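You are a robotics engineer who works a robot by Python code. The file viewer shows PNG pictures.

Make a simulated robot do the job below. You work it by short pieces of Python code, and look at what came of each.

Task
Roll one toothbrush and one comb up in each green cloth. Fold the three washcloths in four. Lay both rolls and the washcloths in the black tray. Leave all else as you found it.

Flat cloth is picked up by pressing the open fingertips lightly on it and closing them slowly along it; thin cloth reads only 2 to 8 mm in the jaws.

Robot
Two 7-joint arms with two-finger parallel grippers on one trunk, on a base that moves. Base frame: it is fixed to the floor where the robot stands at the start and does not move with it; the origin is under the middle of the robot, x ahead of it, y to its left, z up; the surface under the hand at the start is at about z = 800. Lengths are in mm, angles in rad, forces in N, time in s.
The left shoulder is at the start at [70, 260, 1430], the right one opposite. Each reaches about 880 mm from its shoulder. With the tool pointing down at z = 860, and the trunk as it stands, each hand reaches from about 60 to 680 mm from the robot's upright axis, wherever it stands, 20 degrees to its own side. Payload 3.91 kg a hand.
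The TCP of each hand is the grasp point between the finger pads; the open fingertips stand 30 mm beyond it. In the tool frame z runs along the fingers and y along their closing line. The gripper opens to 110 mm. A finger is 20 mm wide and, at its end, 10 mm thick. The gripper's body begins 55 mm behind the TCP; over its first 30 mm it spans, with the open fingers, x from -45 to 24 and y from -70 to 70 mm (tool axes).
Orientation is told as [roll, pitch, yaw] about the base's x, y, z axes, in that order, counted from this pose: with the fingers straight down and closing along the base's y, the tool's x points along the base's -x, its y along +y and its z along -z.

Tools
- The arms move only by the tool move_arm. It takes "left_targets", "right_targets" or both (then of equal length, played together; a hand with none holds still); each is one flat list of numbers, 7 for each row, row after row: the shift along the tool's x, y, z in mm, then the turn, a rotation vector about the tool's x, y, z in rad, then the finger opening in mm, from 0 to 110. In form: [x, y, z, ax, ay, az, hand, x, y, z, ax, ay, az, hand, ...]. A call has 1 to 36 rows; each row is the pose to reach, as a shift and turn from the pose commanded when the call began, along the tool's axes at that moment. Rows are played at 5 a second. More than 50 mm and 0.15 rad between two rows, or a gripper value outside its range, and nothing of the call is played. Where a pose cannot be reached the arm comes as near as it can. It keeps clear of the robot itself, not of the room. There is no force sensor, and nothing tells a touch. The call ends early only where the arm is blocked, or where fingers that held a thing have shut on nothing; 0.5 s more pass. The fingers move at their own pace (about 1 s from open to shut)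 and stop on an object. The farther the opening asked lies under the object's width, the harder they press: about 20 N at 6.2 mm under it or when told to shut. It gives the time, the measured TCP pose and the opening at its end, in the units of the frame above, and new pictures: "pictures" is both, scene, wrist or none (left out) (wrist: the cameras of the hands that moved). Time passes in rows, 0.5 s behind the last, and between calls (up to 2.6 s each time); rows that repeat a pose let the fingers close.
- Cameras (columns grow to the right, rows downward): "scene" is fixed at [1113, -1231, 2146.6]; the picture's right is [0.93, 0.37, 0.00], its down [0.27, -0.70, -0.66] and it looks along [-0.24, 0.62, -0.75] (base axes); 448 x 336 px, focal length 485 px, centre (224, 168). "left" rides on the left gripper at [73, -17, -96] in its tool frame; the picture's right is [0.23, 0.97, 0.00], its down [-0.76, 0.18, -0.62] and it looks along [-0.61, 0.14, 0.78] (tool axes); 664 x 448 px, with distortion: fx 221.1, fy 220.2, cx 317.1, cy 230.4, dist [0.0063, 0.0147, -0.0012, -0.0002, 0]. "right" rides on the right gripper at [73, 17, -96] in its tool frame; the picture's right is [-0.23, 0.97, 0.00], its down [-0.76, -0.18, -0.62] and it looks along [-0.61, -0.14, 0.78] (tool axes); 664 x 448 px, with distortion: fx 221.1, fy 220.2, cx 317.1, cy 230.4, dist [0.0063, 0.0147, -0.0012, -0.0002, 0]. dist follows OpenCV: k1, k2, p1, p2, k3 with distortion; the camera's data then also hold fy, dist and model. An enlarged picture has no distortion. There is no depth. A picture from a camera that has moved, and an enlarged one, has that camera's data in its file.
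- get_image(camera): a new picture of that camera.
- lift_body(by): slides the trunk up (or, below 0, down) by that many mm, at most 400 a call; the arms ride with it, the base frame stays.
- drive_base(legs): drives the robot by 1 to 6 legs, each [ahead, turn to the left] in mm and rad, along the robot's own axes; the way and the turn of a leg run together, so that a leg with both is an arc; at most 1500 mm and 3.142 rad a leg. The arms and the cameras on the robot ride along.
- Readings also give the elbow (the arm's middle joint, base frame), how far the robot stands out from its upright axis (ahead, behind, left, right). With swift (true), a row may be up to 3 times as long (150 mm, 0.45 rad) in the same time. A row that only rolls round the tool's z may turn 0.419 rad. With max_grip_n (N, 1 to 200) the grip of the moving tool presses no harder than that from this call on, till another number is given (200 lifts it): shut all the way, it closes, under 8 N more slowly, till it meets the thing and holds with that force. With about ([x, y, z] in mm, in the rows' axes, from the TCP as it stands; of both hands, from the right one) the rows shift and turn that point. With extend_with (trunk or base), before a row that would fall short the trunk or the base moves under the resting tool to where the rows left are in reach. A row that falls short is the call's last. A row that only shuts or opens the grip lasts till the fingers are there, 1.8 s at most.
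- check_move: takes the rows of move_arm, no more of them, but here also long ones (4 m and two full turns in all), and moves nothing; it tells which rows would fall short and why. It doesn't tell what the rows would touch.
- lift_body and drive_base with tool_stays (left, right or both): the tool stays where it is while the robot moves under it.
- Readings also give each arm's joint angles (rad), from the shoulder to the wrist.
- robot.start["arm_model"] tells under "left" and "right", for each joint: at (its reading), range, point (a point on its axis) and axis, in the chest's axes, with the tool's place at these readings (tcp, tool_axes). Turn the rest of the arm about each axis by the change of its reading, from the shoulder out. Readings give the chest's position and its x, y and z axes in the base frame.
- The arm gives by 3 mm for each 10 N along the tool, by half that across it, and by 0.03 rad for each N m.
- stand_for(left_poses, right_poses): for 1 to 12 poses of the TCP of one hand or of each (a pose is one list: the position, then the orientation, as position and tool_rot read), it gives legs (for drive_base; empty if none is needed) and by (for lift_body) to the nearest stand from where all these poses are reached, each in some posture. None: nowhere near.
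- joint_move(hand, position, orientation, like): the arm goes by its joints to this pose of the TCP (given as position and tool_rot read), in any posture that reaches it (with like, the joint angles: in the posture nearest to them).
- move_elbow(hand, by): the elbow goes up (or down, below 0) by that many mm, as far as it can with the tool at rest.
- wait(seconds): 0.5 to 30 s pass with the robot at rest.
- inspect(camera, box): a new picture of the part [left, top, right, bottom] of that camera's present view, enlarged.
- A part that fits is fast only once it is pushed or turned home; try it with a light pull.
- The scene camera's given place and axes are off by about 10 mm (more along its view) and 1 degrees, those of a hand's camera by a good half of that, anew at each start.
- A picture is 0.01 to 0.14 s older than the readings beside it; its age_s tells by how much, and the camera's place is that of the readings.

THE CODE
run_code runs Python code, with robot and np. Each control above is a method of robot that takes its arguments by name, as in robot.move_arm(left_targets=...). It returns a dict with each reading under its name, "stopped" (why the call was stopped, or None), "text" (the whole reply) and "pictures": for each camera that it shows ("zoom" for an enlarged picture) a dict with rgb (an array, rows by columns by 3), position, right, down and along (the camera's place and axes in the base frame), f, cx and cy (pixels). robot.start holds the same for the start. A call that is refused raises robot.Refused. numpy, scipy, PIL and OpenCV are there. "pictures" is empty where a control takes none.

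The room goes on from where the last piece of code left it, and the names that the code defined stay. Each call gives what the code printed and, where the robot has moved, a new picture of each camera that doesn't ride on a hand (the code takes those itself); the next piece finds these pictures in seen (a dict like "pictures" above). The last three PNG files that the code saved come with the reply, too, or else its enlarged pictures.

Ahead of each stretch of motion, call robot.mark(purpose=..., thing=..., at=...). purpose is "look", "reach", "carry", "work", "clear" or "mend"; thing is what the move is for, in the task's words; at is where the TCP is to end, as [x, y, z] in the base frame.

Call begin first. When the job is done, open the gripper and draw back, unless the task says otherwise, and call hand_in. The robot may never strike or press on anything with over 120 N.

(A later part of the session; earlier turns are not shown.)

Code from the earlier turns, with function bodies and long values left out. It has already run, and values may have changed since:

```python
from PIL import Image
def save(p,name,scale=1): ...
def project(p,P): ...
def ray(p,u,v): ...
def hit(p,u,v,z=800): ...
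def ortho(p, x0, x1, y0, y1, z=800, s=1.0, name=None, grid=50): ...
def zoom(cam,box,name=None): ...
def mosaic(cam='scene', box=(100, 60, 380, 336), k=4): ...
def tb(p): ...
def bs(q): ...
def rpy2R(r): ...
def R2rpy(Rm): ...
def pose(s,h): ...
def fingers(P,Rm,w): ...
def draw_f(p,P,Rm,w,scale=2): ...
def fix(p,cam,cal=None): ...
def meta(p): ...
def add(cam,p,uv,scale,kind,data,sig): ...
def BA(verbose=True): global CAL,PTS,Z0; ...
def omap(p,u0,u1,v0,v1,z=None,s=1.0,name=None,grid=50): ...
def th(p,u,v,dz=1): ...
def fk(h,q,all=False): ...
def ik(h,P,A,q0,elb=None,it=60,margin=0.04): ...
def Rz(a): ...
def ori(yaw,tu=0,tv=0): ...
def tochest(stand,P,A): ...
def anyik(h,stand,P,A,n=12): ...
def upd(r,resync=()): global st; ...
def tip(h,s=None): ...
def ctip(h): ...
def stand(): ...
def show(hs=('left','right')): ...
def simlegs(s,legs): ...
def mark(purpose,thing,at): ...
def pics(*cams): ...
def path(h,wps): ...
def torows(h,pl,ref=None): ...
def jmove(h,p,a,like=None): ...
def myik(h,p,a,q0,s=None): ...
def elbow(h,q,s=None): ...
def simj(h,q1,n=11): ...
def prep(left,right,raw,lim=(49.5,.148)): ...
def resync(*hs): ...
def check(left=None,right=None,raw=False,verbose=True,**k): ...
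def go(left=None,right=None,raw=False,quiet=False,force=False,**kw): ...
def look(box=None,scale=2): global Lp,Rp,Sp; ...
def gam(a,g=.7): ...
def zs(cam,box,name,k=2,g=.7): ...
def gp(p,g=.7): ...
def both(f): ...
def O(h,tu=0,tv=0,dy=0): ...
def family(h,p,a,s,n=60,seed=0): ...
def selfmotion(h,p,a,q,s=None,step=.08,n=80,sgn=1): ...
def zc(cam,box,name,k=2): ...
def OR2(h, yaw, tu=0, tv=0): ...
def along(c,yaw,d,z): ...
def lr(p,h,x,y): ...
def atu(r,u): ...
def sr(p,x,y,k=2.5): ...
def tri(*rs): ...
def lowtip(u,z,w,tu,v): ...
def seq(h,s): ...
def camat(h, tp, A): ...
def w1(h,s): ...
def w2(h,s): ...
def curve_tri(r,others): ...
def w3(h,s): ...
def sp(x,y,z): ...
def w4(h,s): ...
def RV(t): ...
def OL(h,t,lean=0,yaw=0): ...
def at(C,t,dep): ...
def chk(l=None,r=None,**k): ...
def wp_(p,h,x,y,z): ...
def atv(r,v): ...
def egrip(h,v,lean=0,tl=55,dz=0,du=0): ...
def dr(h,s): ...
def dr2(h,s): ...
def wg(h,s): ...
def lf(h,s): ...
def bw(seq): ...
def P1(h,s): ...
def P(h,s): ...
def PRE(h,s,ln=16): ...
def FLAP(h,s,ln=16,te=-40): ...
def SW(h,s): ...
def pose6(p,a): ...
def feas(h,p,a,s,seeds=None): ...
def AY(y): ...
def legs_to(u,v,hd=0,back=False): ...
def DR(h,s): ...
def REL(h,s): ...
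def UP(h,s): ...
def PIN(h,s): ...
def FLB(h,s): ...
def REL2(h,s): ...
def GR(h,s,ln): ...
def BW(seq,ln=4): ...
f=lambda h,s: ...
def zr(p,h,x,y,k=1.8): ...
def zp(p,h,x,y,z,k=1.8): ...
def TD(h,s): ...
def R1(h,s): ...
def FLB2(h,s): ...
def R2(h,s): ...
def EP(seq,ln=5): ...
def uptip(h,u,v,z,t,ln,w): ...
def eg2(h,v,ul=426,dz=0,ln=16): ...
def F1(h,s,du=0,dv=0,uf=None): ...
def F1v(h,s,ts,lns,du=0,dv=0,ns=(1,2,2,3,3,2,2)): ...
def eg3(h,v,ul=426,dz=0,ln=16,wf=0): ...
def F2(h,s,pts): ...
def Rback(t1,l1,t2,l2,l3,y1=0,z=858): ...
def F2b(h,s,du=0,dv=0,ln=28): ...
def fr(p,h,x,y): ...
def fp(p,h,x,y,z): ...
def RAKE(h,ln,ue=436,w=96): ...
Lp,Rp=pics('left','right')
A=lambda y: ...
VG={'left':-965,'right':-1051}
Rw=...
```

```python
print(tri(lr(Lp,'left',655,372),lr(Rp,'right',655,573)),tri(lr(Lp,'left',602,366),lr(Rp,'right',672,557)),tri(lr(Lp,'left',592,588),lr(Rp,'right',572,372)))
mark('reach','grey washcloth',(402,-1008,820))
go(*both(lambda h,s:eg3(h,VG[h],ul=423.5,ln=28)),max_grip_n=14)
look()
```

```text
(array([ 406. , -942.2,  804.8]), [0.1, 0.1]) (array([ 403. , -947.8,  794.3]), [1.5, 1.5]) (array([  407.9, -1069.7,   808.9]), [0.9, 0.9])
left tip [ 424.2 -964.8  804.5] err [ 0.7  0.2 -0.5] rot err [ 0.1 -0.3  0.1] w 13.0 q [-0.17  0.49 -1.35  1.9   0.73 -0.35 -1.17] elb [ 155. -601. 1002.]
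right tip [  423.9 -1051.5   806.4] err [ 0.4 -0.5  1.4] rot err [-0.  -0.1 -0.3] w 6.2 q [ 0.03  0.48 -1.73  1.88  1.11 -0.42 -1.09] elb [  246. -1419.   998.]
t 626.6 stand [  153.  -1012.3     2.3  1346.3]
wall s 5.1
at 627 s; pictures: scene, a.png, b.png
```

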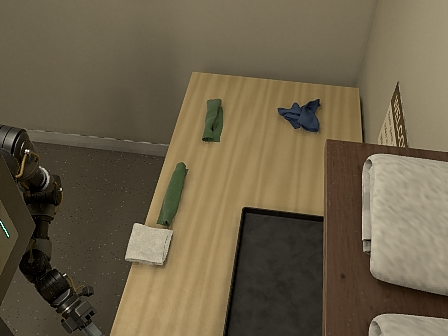

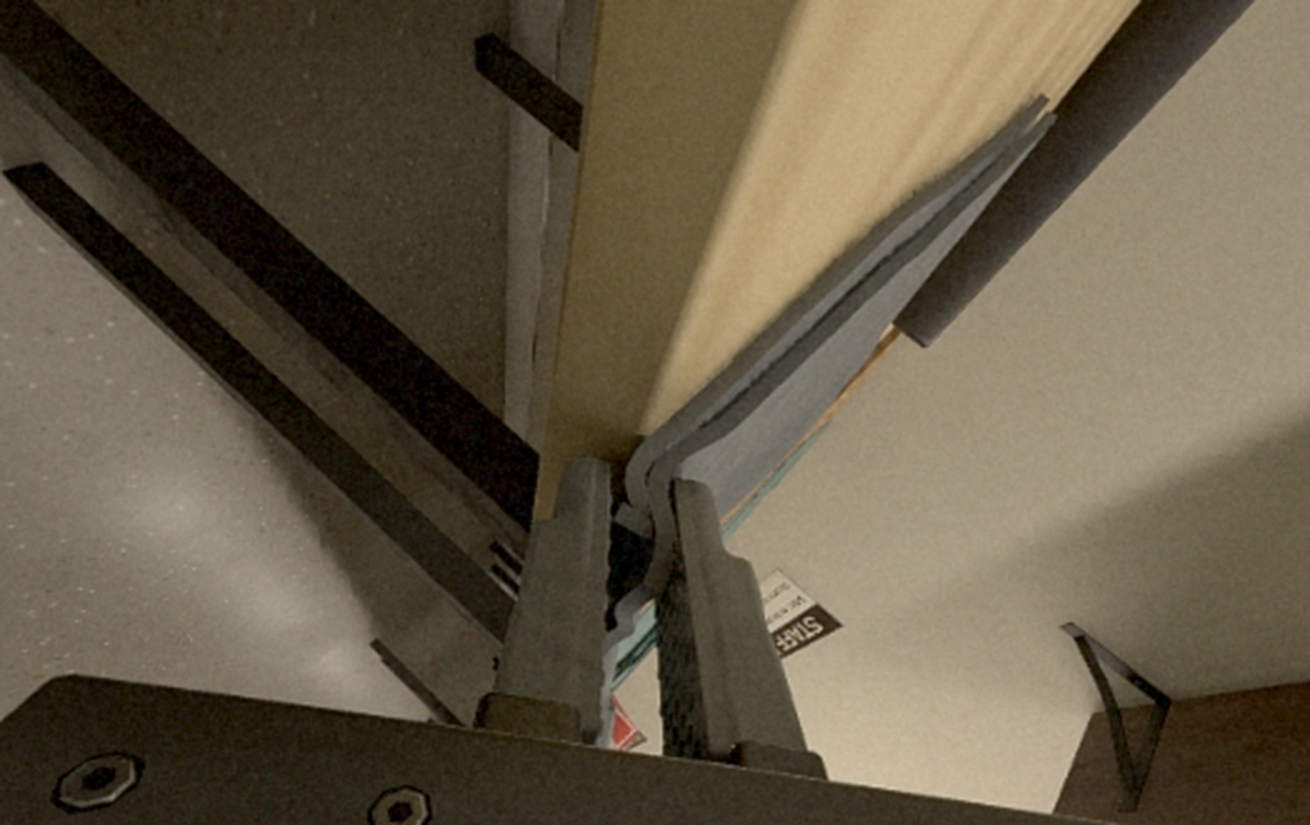

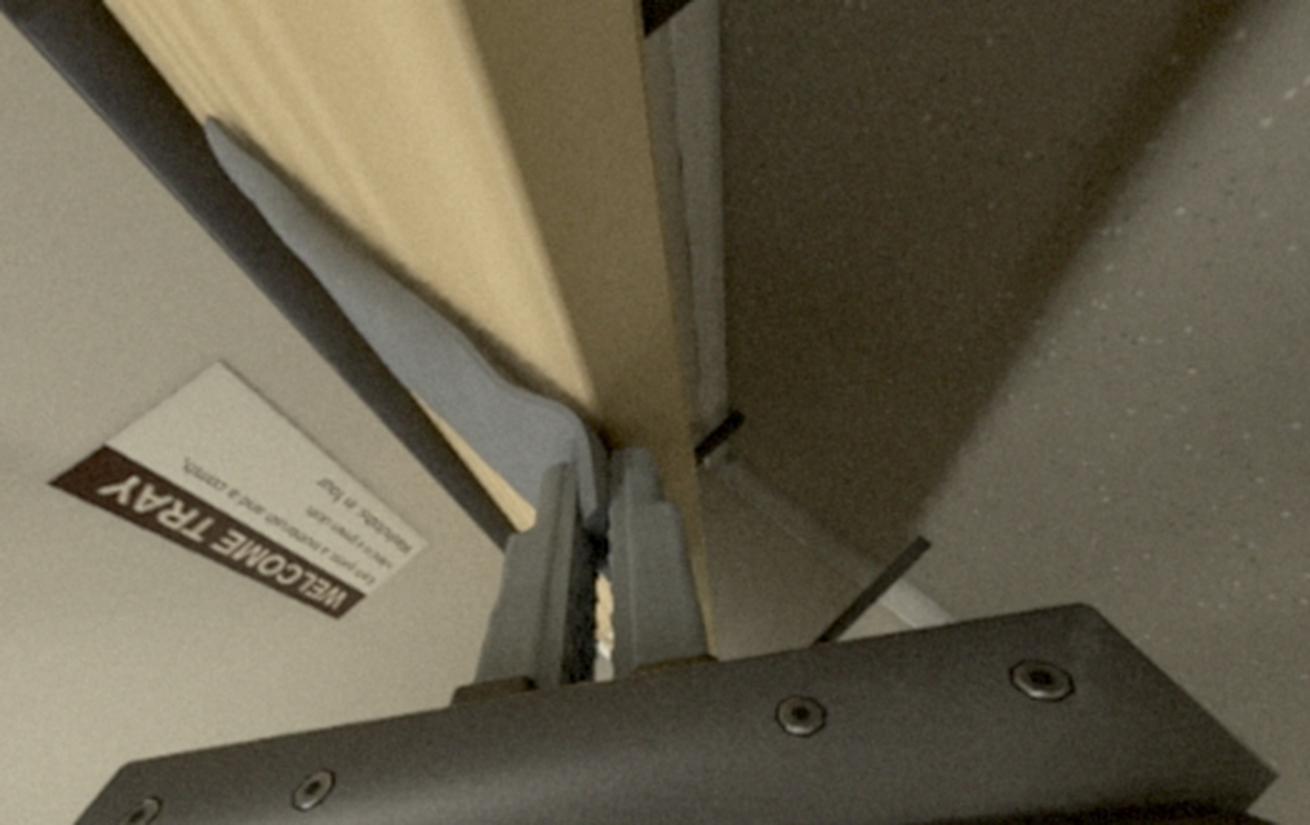

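```python
zs('left',[285,160,375,260],'a.png',k=2,g=.5); zs('right',[270,160,360,270],'b.png',k=2,g=.5)
```

```text
at 627 s; pictures: a.png, b.png
```

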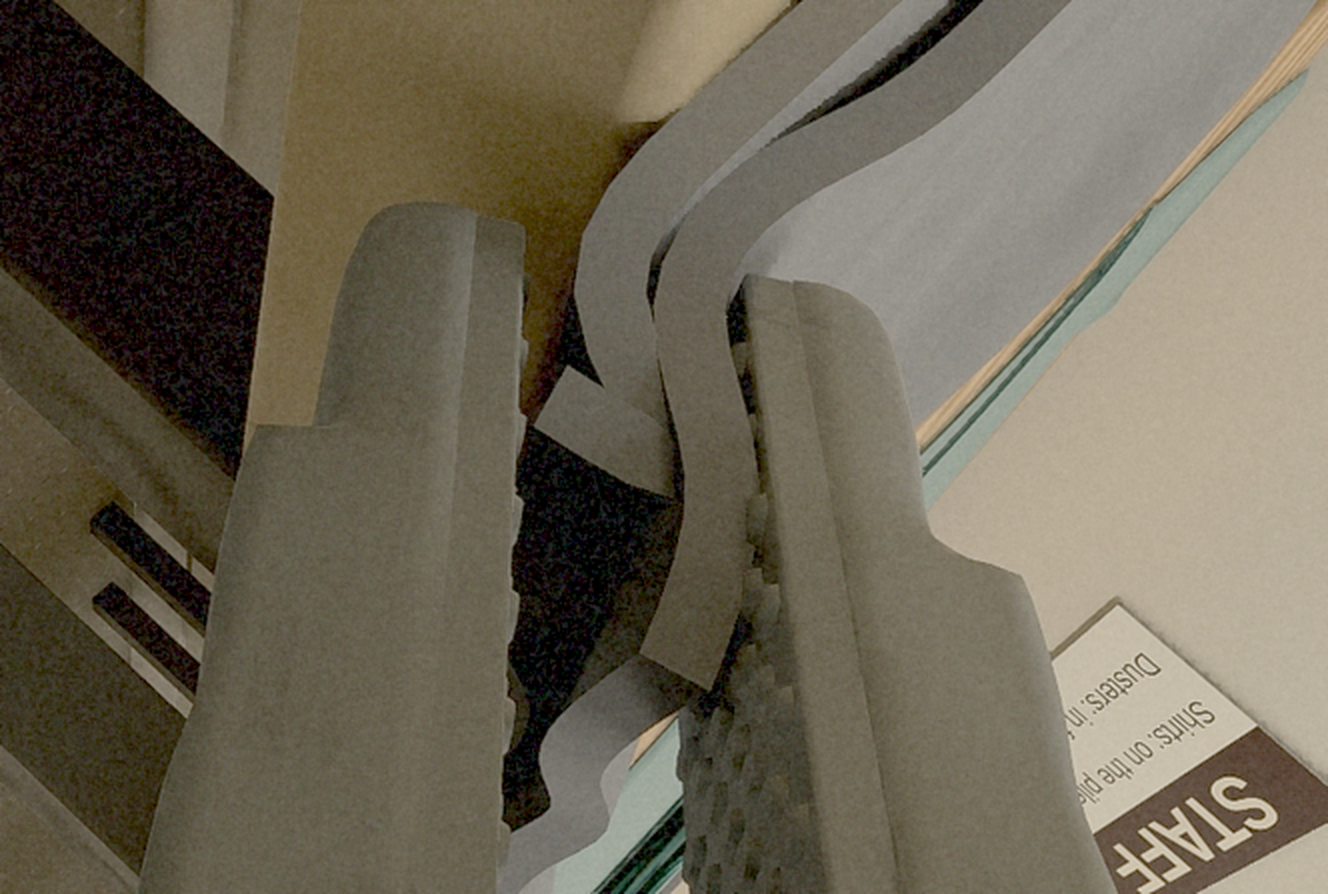

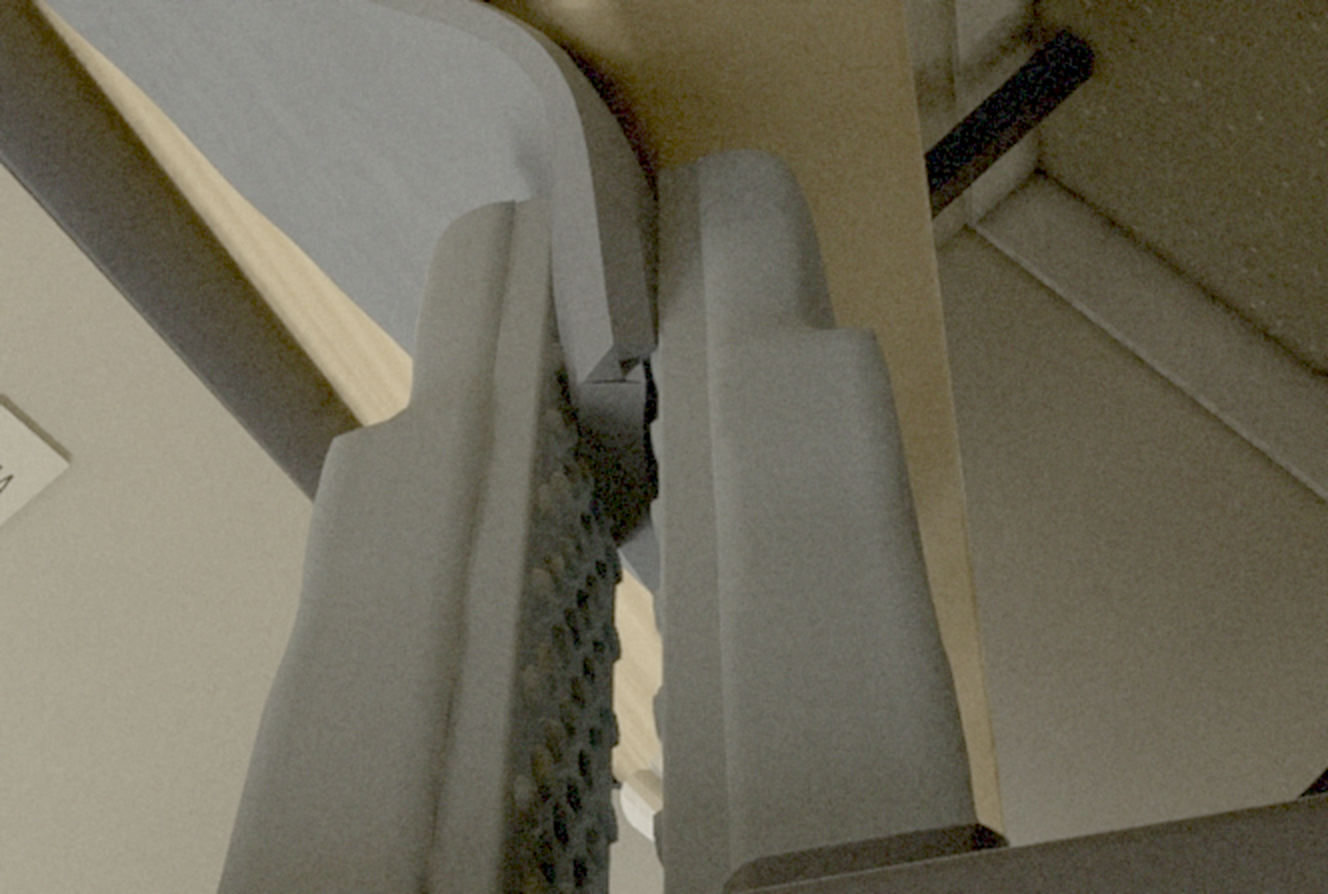

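```python
W=both(lambda h,s:F2b(h,s,du={'left':-2,'right':1}[h],dv=1.5))
ok,t=chk(*W); print(ok,t)
mark('work','grey washcloth',(640,-1006,854))
go(*W); look()
```

```text
True 15 rows: every row is in reach
left tip [ 630.  -962.9  828. ] err [ 1.   0.6 -1. ] rot err [-0.1 -0.1  0.1] w 5.7 q [ 1.04  0.19 -1.45  0.98 -1.22  0.16  0.74] elb [ 537. -695. 1157.]
right tip [  632.3 -1050.    828.5] err [ 0.3 -0.5 -0.5] rot err [ 0.1 -0.1 -0. ] w 6.0 q [ 1.13  0.3  -1.72  1.19 -0.96  0.28  0.98] elb [  570. -1340.  1185.]
t 630.8 stand [  153.7 -1012.5     2.3  1345.7]
wall s 13.1
at 631 s; pictures: scene, a.png, b.png
```

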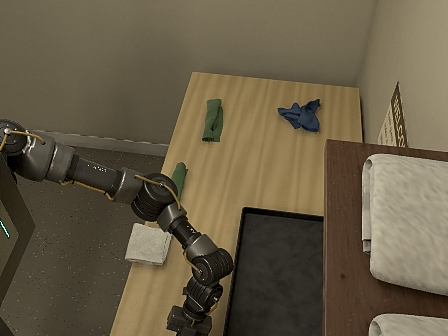

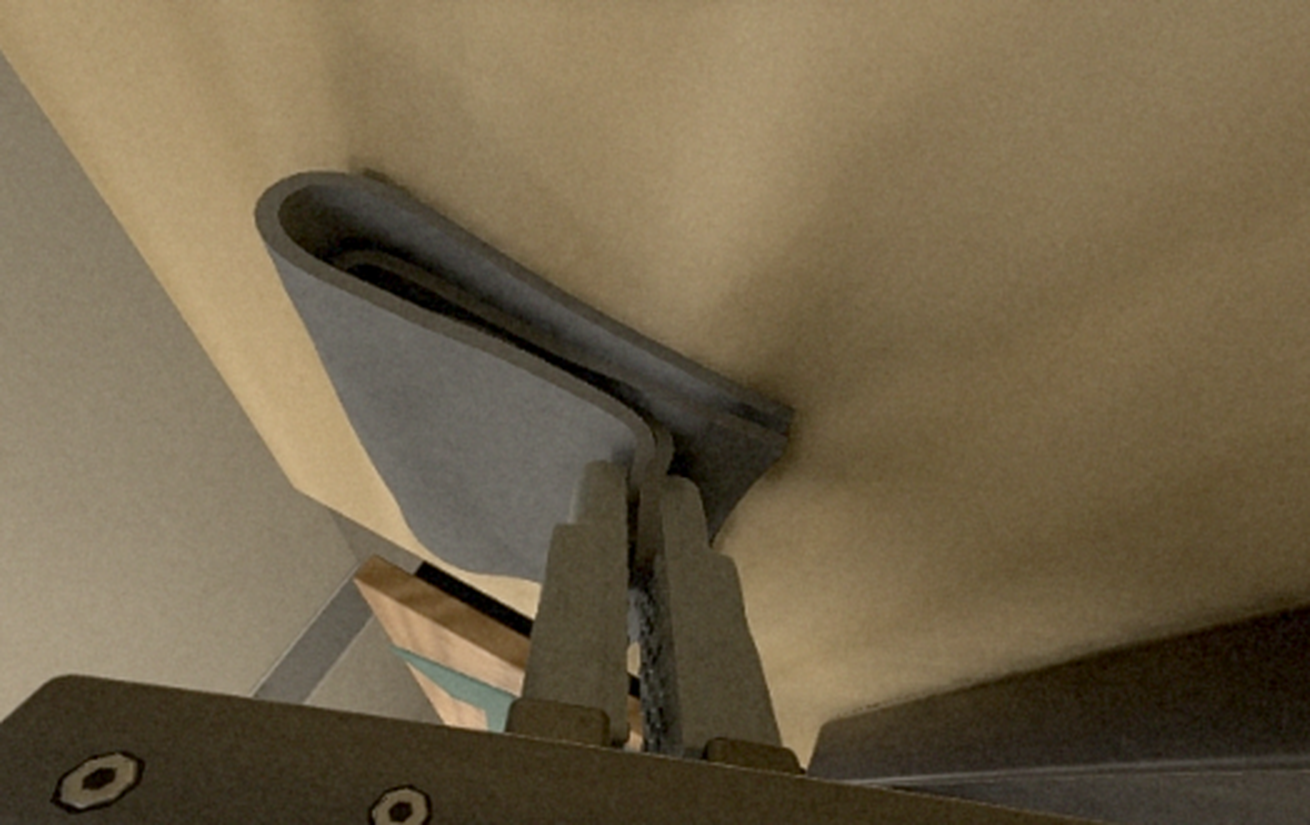

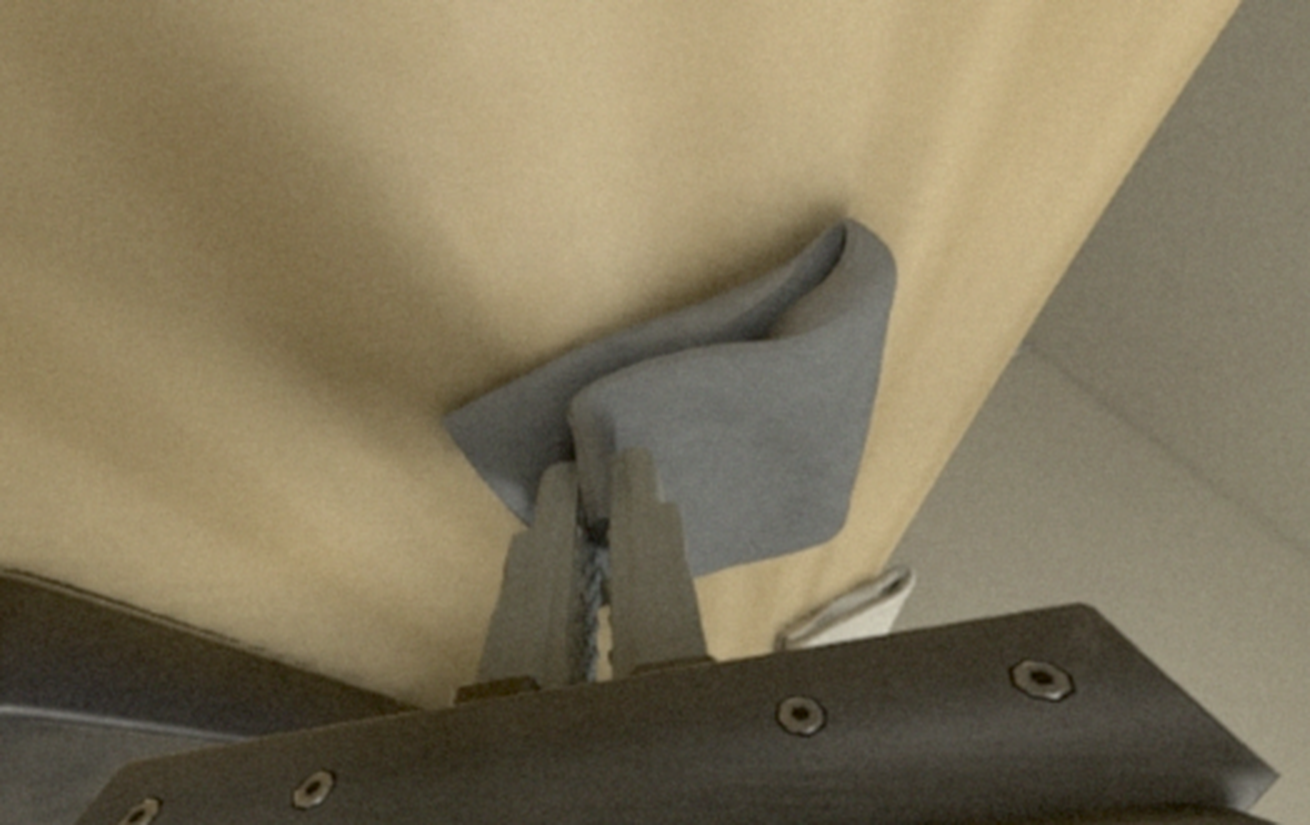

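```python
print('bottom corners',wp_(Lp,'left',788,437,809),wp_(Lp,'left',795,412,804),wp_(Rp,'right',443,417,810))
Rw=[((632,-1050,830),OL('right',-20,28),24,2),((643,-1060,860),OL('right',-18,28),32,2),((628,-1050,872),OL('right',-10,22),46,2),((603,-1013,852),OL('right',0,12),56,3)]
Lw=[((629,-963.5,830),OL('left',-20,28),24,2),((640,-950,860),OL('left',-18,28),32,2),((612,-910,890),OL('left',-6,28),46,2),((545,-890,915),OL('left',10,28),60,3)]
print(chk(Lw,Rw))
mark('clear','grey washcloth',(603,-1019,881))
go(Lw,Rw); look()
```

```text
bottom corners [ 652.5 -938.1  809. ] [ 651.2 -935.7  804. ] [  657.2 -1078.    810. ]
(True, '9 rows: every row is in reach')
left tip [ 545.8 -889.1  915.4] err [0.8 0.9 0.4] rot err [-0.1  0.1 -0.1] w 59.8 q [ 0.92  0.7  -1.36  2.13 -1.04 -0.5   1.  ] elb [ 451. -518. 1163.]
right tip [  602.6 -1012.4   852.1] err [-0.4  0.6  0.1] rot err [-0.2 -0.2  0.1] w 55.9 q [ 1.22  0.19 -1.79  1.59 -1.07 -0.32  1.35] elb [  587. -1298.  1210.]
t 633.8 stand [  152.9 -1011.6     2.3  1346. ]
wall s 5.4
at 634 s; pictures: scene, a.png, b.png
```

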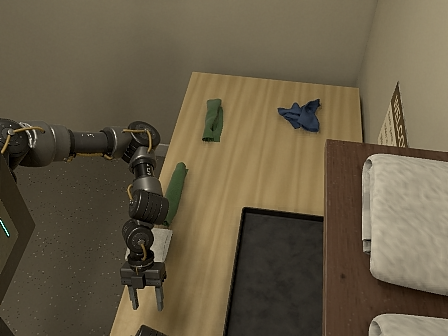

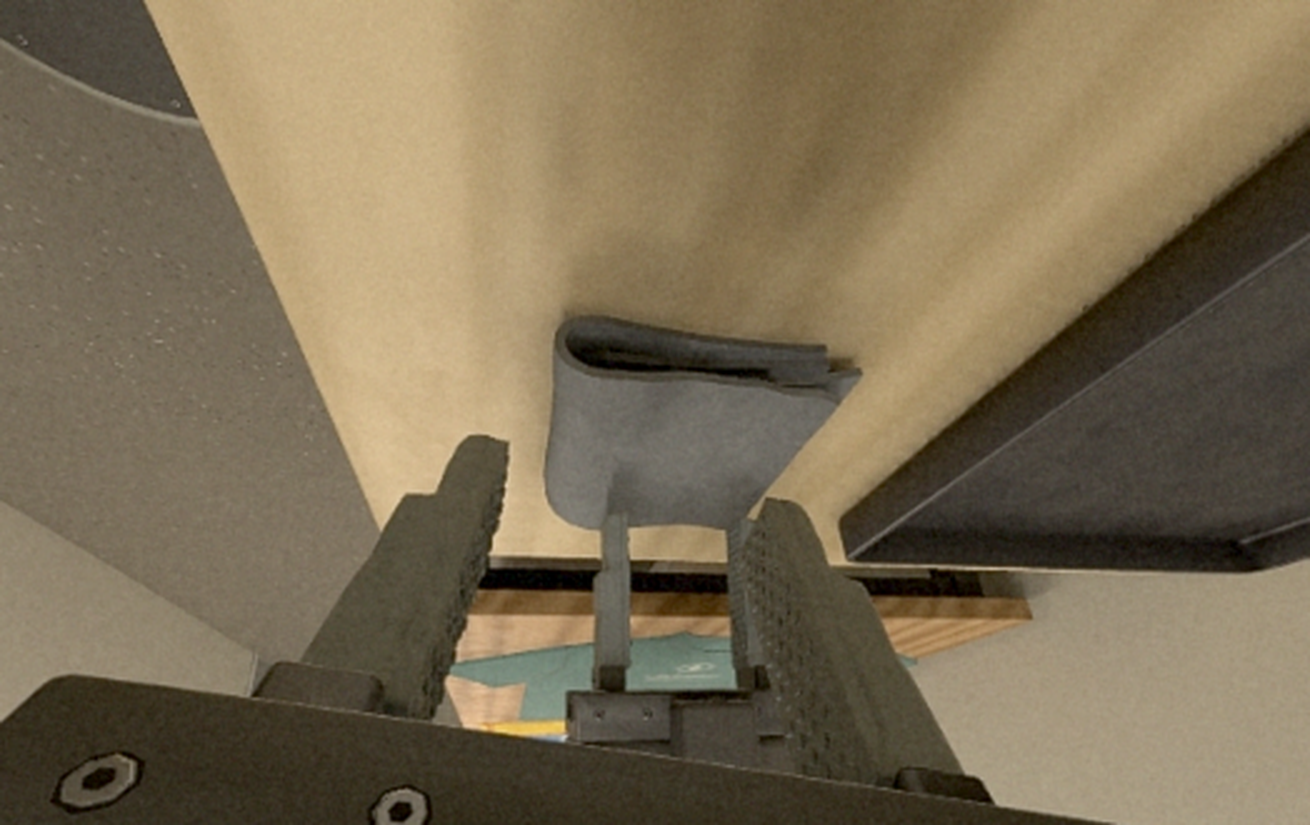

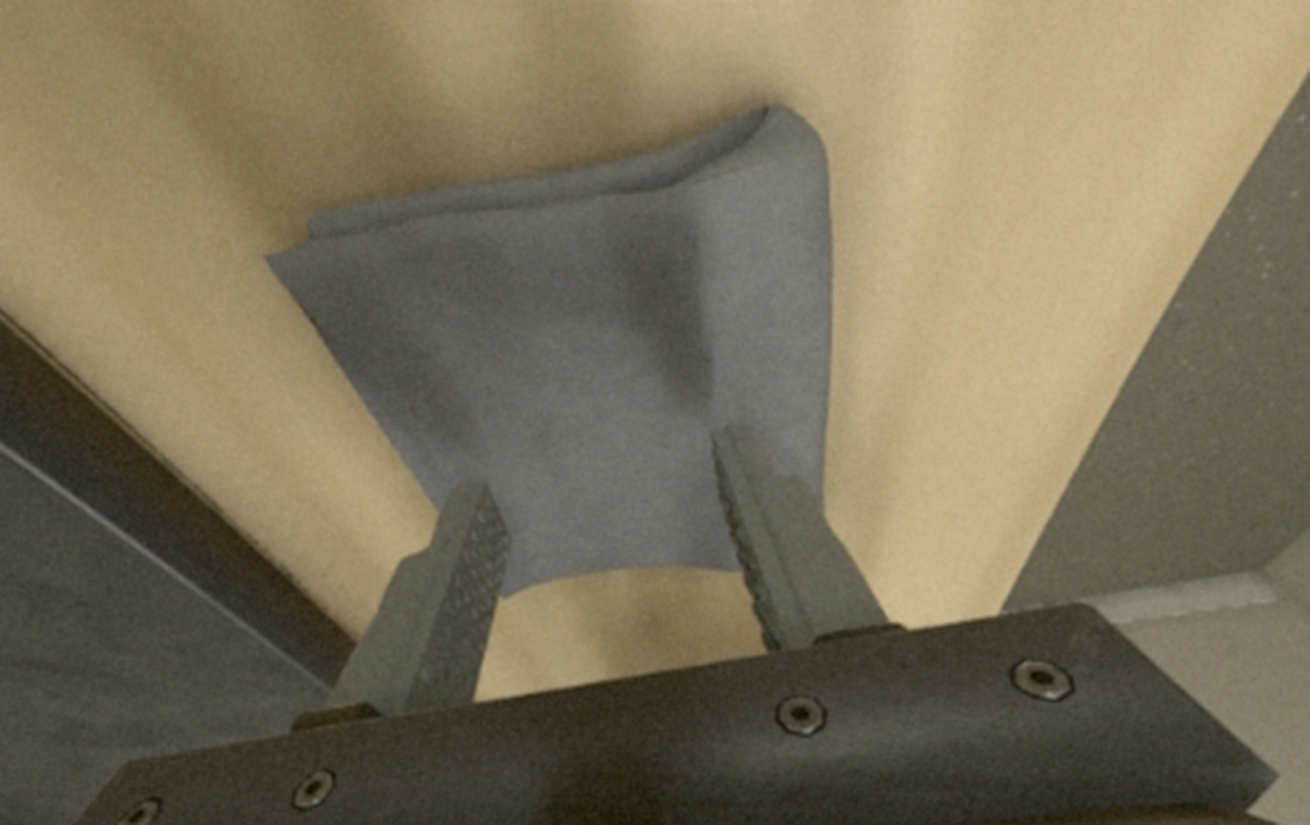

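```python
print('top far R',wp_(Rp,'right',267,258,818),'bottom far R',wp_(Rp,'right',308,220,808),'spine',[wp_(Rp,'right',*p,815) for p in [(828,170),(832,330),(822,500)]],'R side',wp_(Rp,'right',560,203,818))
print('far L: bottom',wp_(Lp,'left',825,348,804),'3rd',wp_(Lp,'left',862,372,813),'top',wp_(Lp,'left',838,402,817),'spine L',wp_(Lp,'left',555,345,815))
print('table end',wp_(Lp,'left',500,556,799.5),wp_(Lp,'left',700,560,799.5))
A=OL('right',0,10)
Rw=[((602,-1008,826),A,56,2),((602,-1007,812.5),A,56,2),((597,-1010,812.5),A,56,1),((535,-1050,812.5),A,56,5),((470,-1092,812.5),A,56,5)]
Lw=[((520,-895,935),OL('left',20,26),60,5),((490,-900,950),OL('left',28,22),60,5)]
print(chk(Lw,Rw))
```

```text
top far R [  666.2 -1071.1   818. ] bottom far R [  657.2 -1073.7   808. ] spine [array([  538.8, -1057. ,   815. ]), array([  535.1, -1019.3,   815. ]), array([ 534.1, -955. ,  815. ])] R side [  597.8 -1066.1   818. ]
far L: bottom [ 648.8 -936.2  804. ] 3rd [ 666.1 -938.6  813. ] top [ 662.9 -953.7  817. ] spine L [ 532.6 -939.5  815. ]
table end [  511.  -1173.8   799.5] [  672.8 -1169.7   799.5]
(True, '15 rows: every row is in reach')
at 634 s; pictures: scene
```

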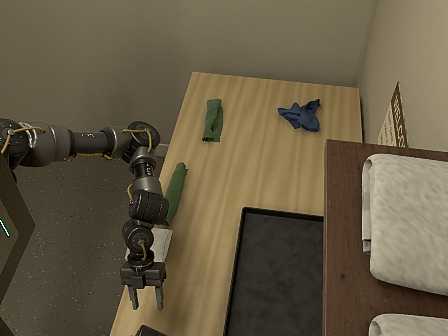

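```python
Rw=[((602,-1008,826),A,56,2),((602,-1007,812.5),A,56,2),((597,-1010,812.5),A,56,1),((536,-1050,812.5),A,56,5),((472,-1092,812.5),A,56,5)]
mark('work','grey washcloth',(472,-1097,842))
go(Lw,Rw); look()
zb=zs('scene',[270,92,330,137],'c.png',k=3,g=.6)
```

```text
left tip [ 490.9 -899.4  949.5] err [ 0.9  0.6 -0.5] rot err [-0.1  0.2  0.1] w 59.8 q [ 1.21  0.44 -1.9   2.51 -1.28 -1.17  1.76] elb [ 535. -603. 1209.]
right tip [  472.7 -1091.8   814.5] err [0.7 0.2 2. ] rot err [ 0.1 -0.4  0.1] w 55.6 q [ 1.07  0.36 -1.91  2.   -1.07 -0.65  1.53] elb [  553. -1364.  1162.]
t 637.2 stand [  152.9 -1012.5     2.3  1345.2]
wall s 9.9
at 637 s; pictures: scene, a.png, b.png, c.png
```

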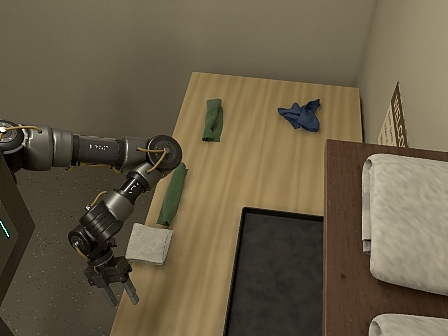

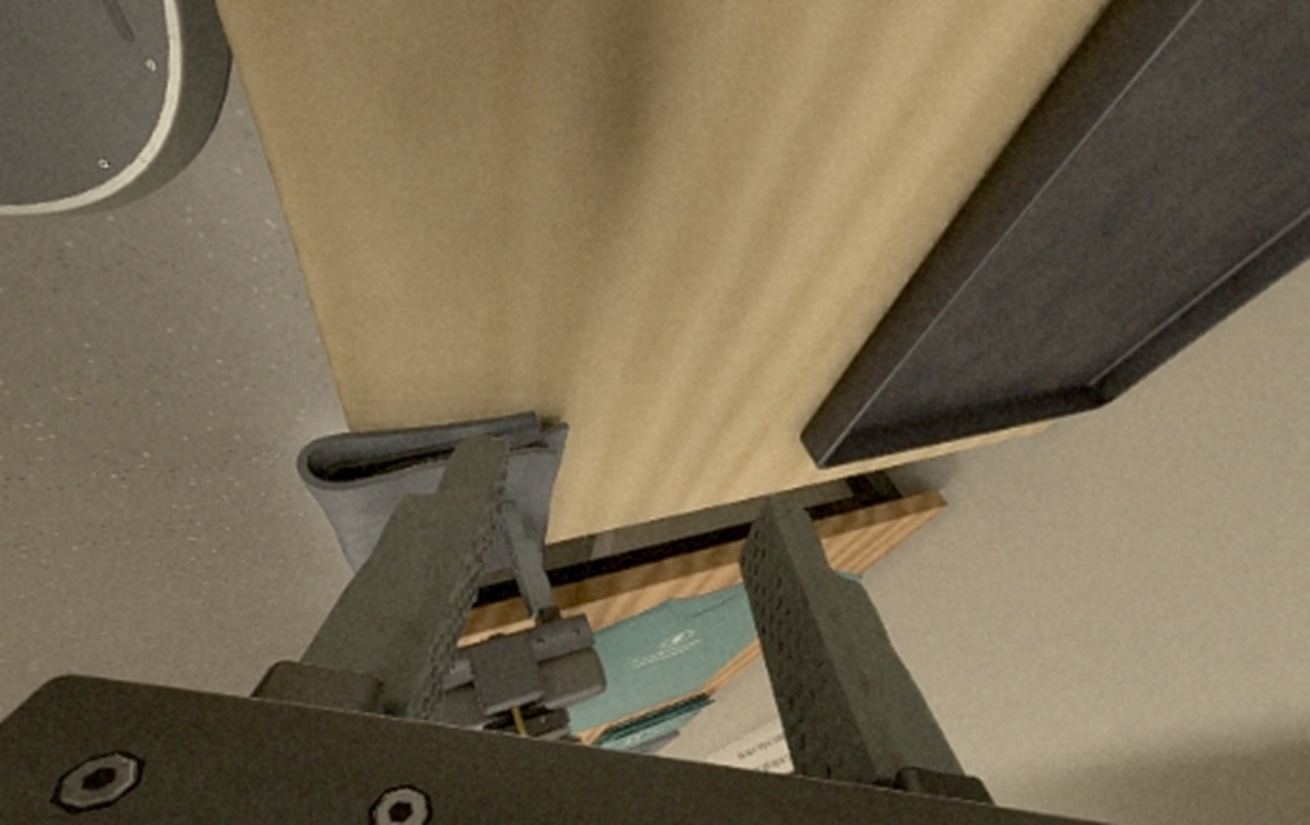

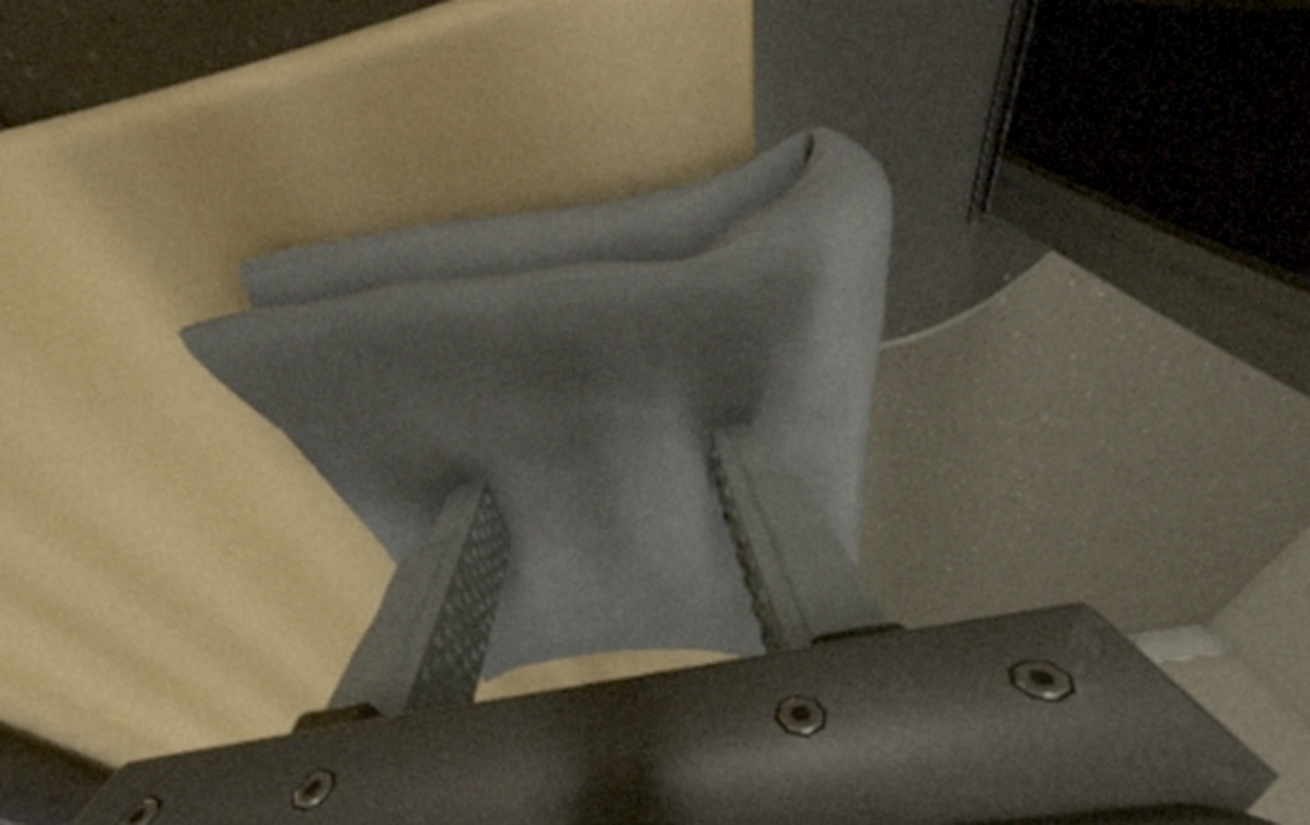

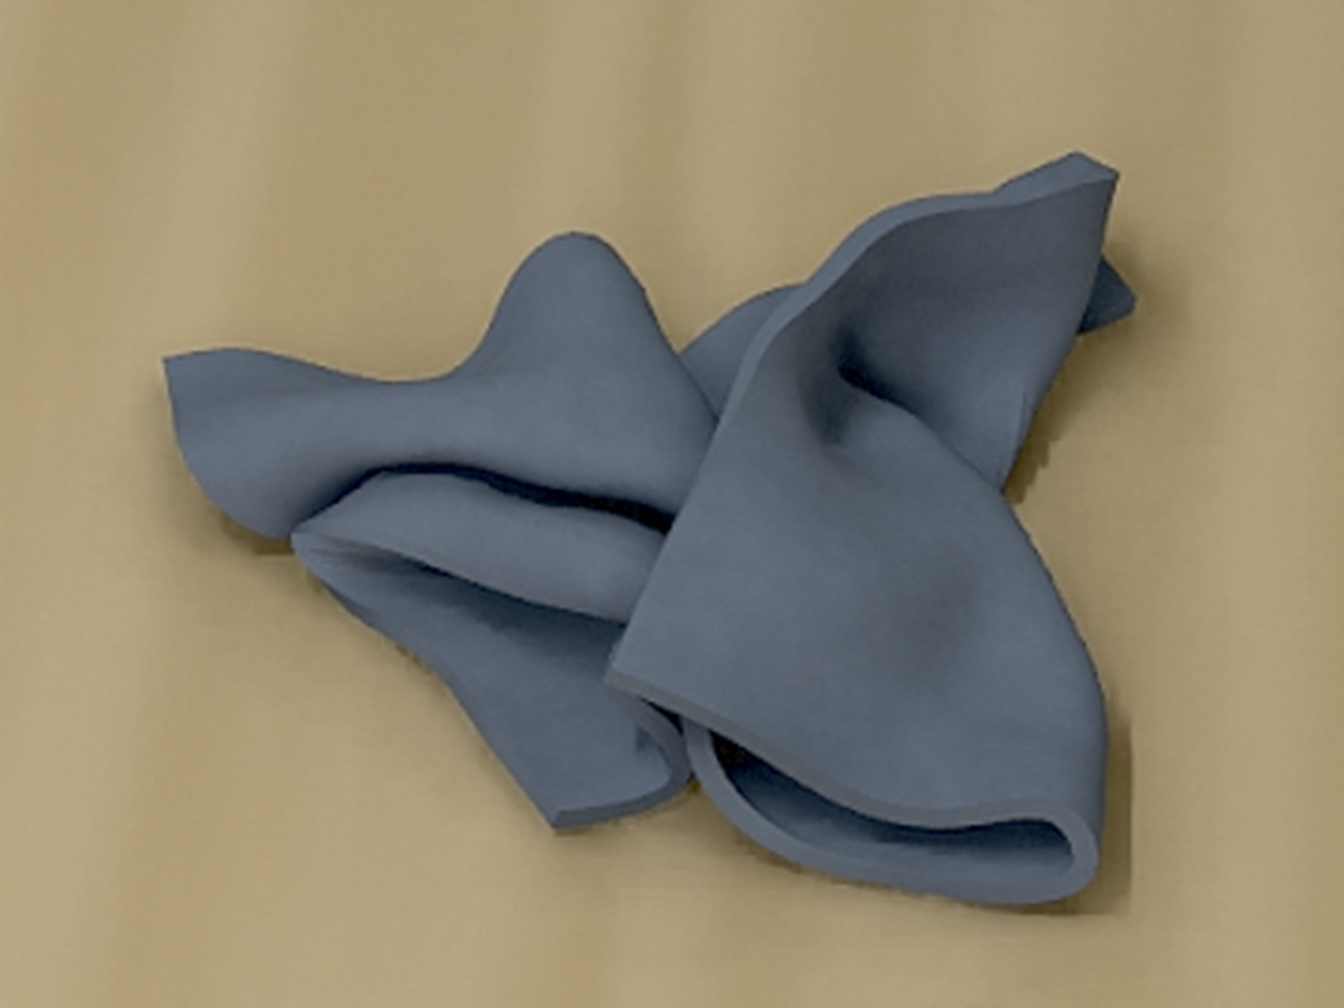

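```python
print('grey',wp_(Rp,'right',182,331,818),wp_(Rp,'right',890,220,815),wp_(Rp,'right',858,540,815),wp_(Lp,'left',300,455,815),wp_(Lp,'left',568,425,813))
def zs_(x,y,z,p=None,k=3): return zp(p or zb,'scene',x,y,z,k)
for nm,(x,y) in dict(C1=(165,358),C2=(553,812),C3=(610,680),C4=(1135,300),top=(1115,175),loop=(1095,860),fold=(295,540)).items():
    print(nm,[zs_(x,y,z) for z in (803,820,840,860)])
for bu,cz in ((165,1346),(165,1250),(165,1180),(165,1120)):
    print(bu,cz,[ (u,t,feas('right',(u,20,805),ori(0,t),(bu,20,0,cz)) is not None) for u in (880,935) for t in (0,15,30,45)])
```

```text
grey [  539.2 -1150.9   818. ] [  408.8 -1137.7   815. ] [  406.2 -1055.    815. ] [  406.9 -1014.3   815. ] [  539.8 -1022.9   813. ]
C1 [array([836.1, 120.1, 803. ]), array([836. , 100.3, 820. ]), array([835.7,  77. , 840. ]), array([835.5,  53.7, 860. ])]
C2 [array([914. ,   6.8, 803. ]), array([912.9, -11.6, 820. ]), array([911.5, -33.2, 840. ]), array([910.1, -54.8, 860. ])]
C3 [array([922.7,  43.5, 803. ]), array([921.5,  24.7, 820. ]), array([920. ,   2.5, 840. ]), array([918.5, -19.6, 860. ])]
C4 [array([1016.7,  164.7,  803. ]), array([1014.2,  144.4,  820. ]), array([1011.3,  120.4,  840. ]), array([1008.4,   96.5,  860. ])]
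top [array([1012.5,  200.9,  803. ]), array([1010.1,  180.1,  820. ]), array([1007.3,  155.6,  840. ]), array([1004.4,  131.1,  860. ])]
loop [array([1011.1,    9. ,  803. ]), array([1008.7,   -9.4,  820. ]), array([1005.9,  -31. ,  840. ]), array([1003.1,  -52.6,  860. ])]
fold [array([863.5,  72.8, 803. ]), array([862.9,  53.6, 820. ]), array([862.3,  31. , 840. ]), array([861.7,   8.4, 860. ])]
165 1346 [(880, 0, False), (880, 15, False), (880, 30, True), (880, 45, True), (935, 0, False), (935, 15, False), (935, 30, False), (935, 45, False)]
165 1250 [(880, 0, False), (880, 15, True), (880, 30, True), (880, 45, True), (935, 0, False), (935, 15, False), (935, 30, False), (935, 45, True)]
165 1180 [(880, 0, False), (880, 15, True), (880, 30, True), (880, 45, True), (935, 0, False), (935, 15, False), (935, 30, True), (935, 45, True)]
165 1120 [(880, 0, False), (880, 15, True), (880, 30, True), (880, 45, True), (935, 0, False), (935, 15, False), (935, 30, True), (935, 45, True)]
at 637 s; pictures: none, as the robot has not moved
```

```python
mark('reach','blue washcloth',(810,100,860))
Rw=[((472,-1092,836),OL('right',0,10),60,2),((485,-1105,895),OL('right',8,20),60,3),((510,-1125,945),OL('right',18,26),60,3)]
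print(chk(None,Rw)); go(None,Rw)
lg=legs_to(150,-150,back=True); print(lg)
r=robot.drive_base(legs=lg); upd(r,('left','right')); show(); print(r['stopped'])
Lp,Rp=pics('left','right'); Image.fromarray(gam(Lp['rgb'],.7)).resize((1328,896),Image.LANCZOS).save('a.png'); Image.fromarray(gam(Rp['rgb'],.7)).resize((1328,896),Image.LANCZOS).save('b.png')
```

```text
(True, '8 rows: every row is in reach')
right tip [  509.8 -1125.5   945.8] err [-0.2 -0.5  0.8] rot err [ 0.1 -0.2  0.1] w 59.8 q [ 1.13  0.75 -1.74  2.44 -0.89 -0.85  1.25] elb [  510. -1494.  1213.]
t 639.4 stand [  153.2 -1012.2     2.3  1345.7]
wall s 4.7
[[0.0, -1.6071789883666634], [-862.1561387874631, 0.0], [0.0, 1.5670481277416144]]
left tip [486.5 -51.2 949.3] err [0. 0. 0.] rot err [0. 0. 0.] w 59.8 q [ 1.21  0.44 -1.91  2.51 -1.26 -1.17  1.75] elb [ 537.  244. 1211.]
right tip [ 501.9 -277.5  945.4] err [0. 0. 0.] rot err [0. 0. 0.] w 59.8 q [ 1.13  0.75 -1.73  2.44 -0.9  -0.85  1.25] elb [ 495. -645. 1213.]
t 651.7 stand [ 146.4 -158.1    1.3 1345.5]
None
at 652 s; pictures: scene, a.png, b.png
```

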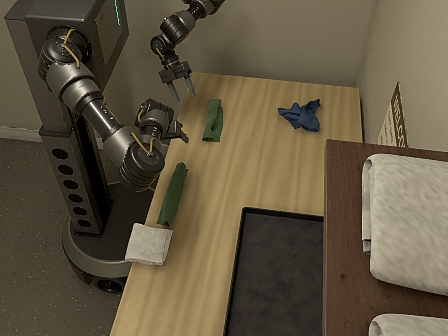

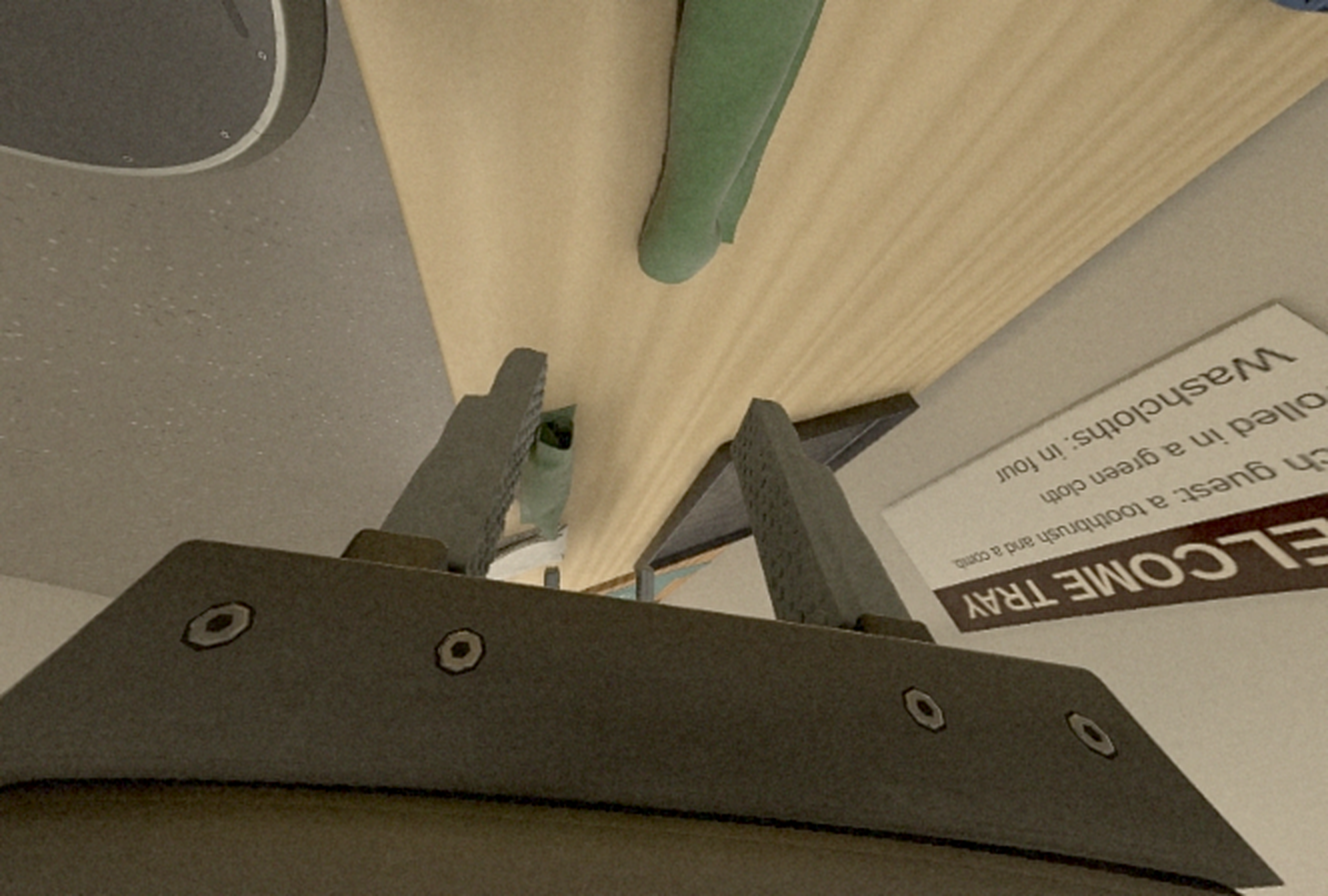

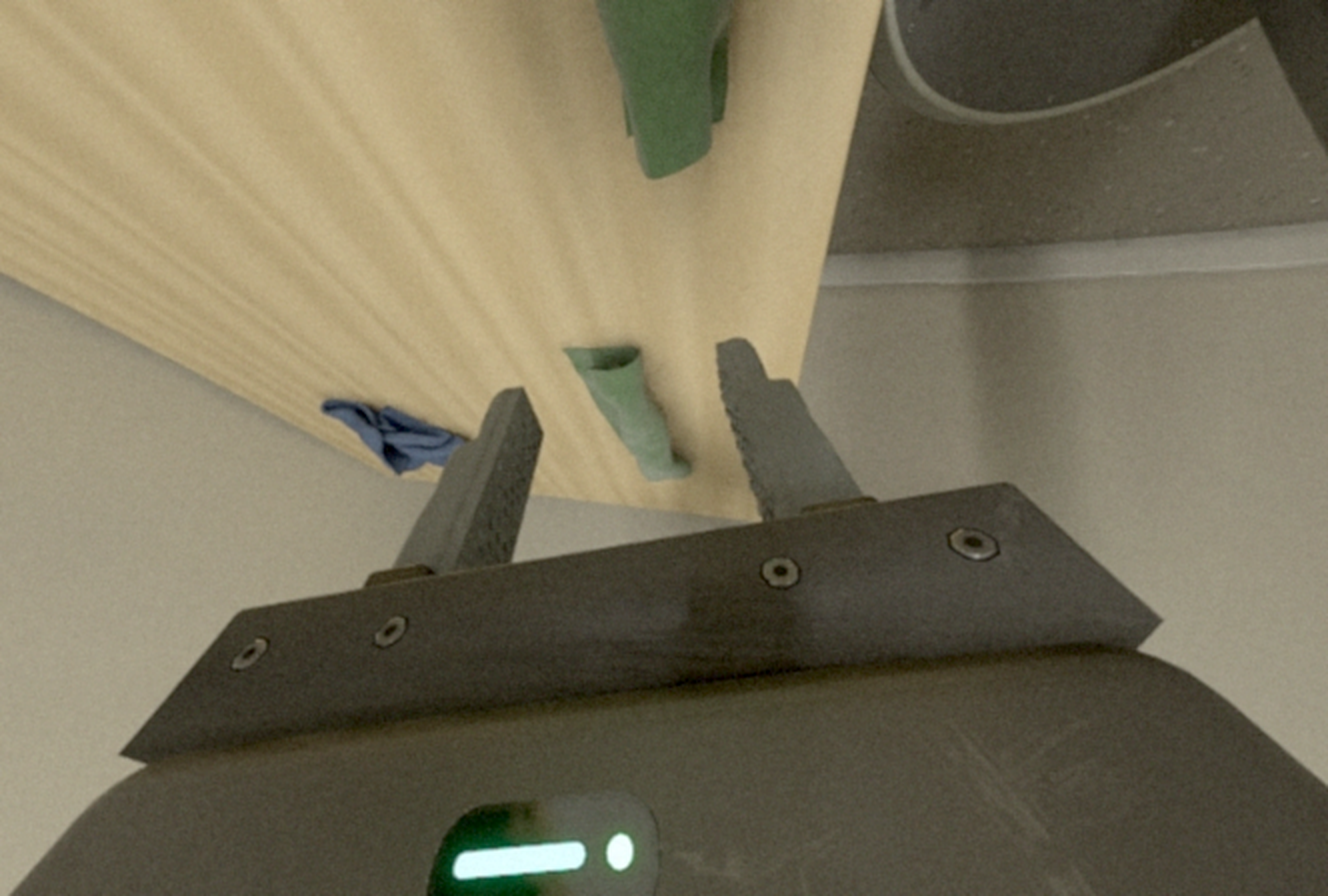

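```python
Lw=[((560,10,950),OL('left',16,26,20),56,3),((680,90,925),OL('left',5,34,50),48,4),((775,122,878),OL('left',0,40,72),44,4)]
print(chk(Lw,None)); go(Lw,None)
Lp,Rp=pics('left','right'); Image.fromarray(gam(Lp['rgb'],.6)).resize((1328,896),Image.LANCZOS).save('a.png')
zr_=zs('right',[150,185,250,250],'b.png',k=2,g=.55)
```

```text
(True, '11 rows: every row is in reach')
left tip [775.1 121.5 877.8] err [ 0.1 -0.5 -0.2] rot err [-0.1  0.2  0.1] w 43.9 q [ 0.98  0.79 -1.49  1.58 -0.43 -0.54  1.57] elb [ 446.  355. 1186.]
t 654.6 stand [ 146.5 -158.     1.2 1346.1]
wall s 3.9
at 655 s; pictures: scene, a.png, b.png
```

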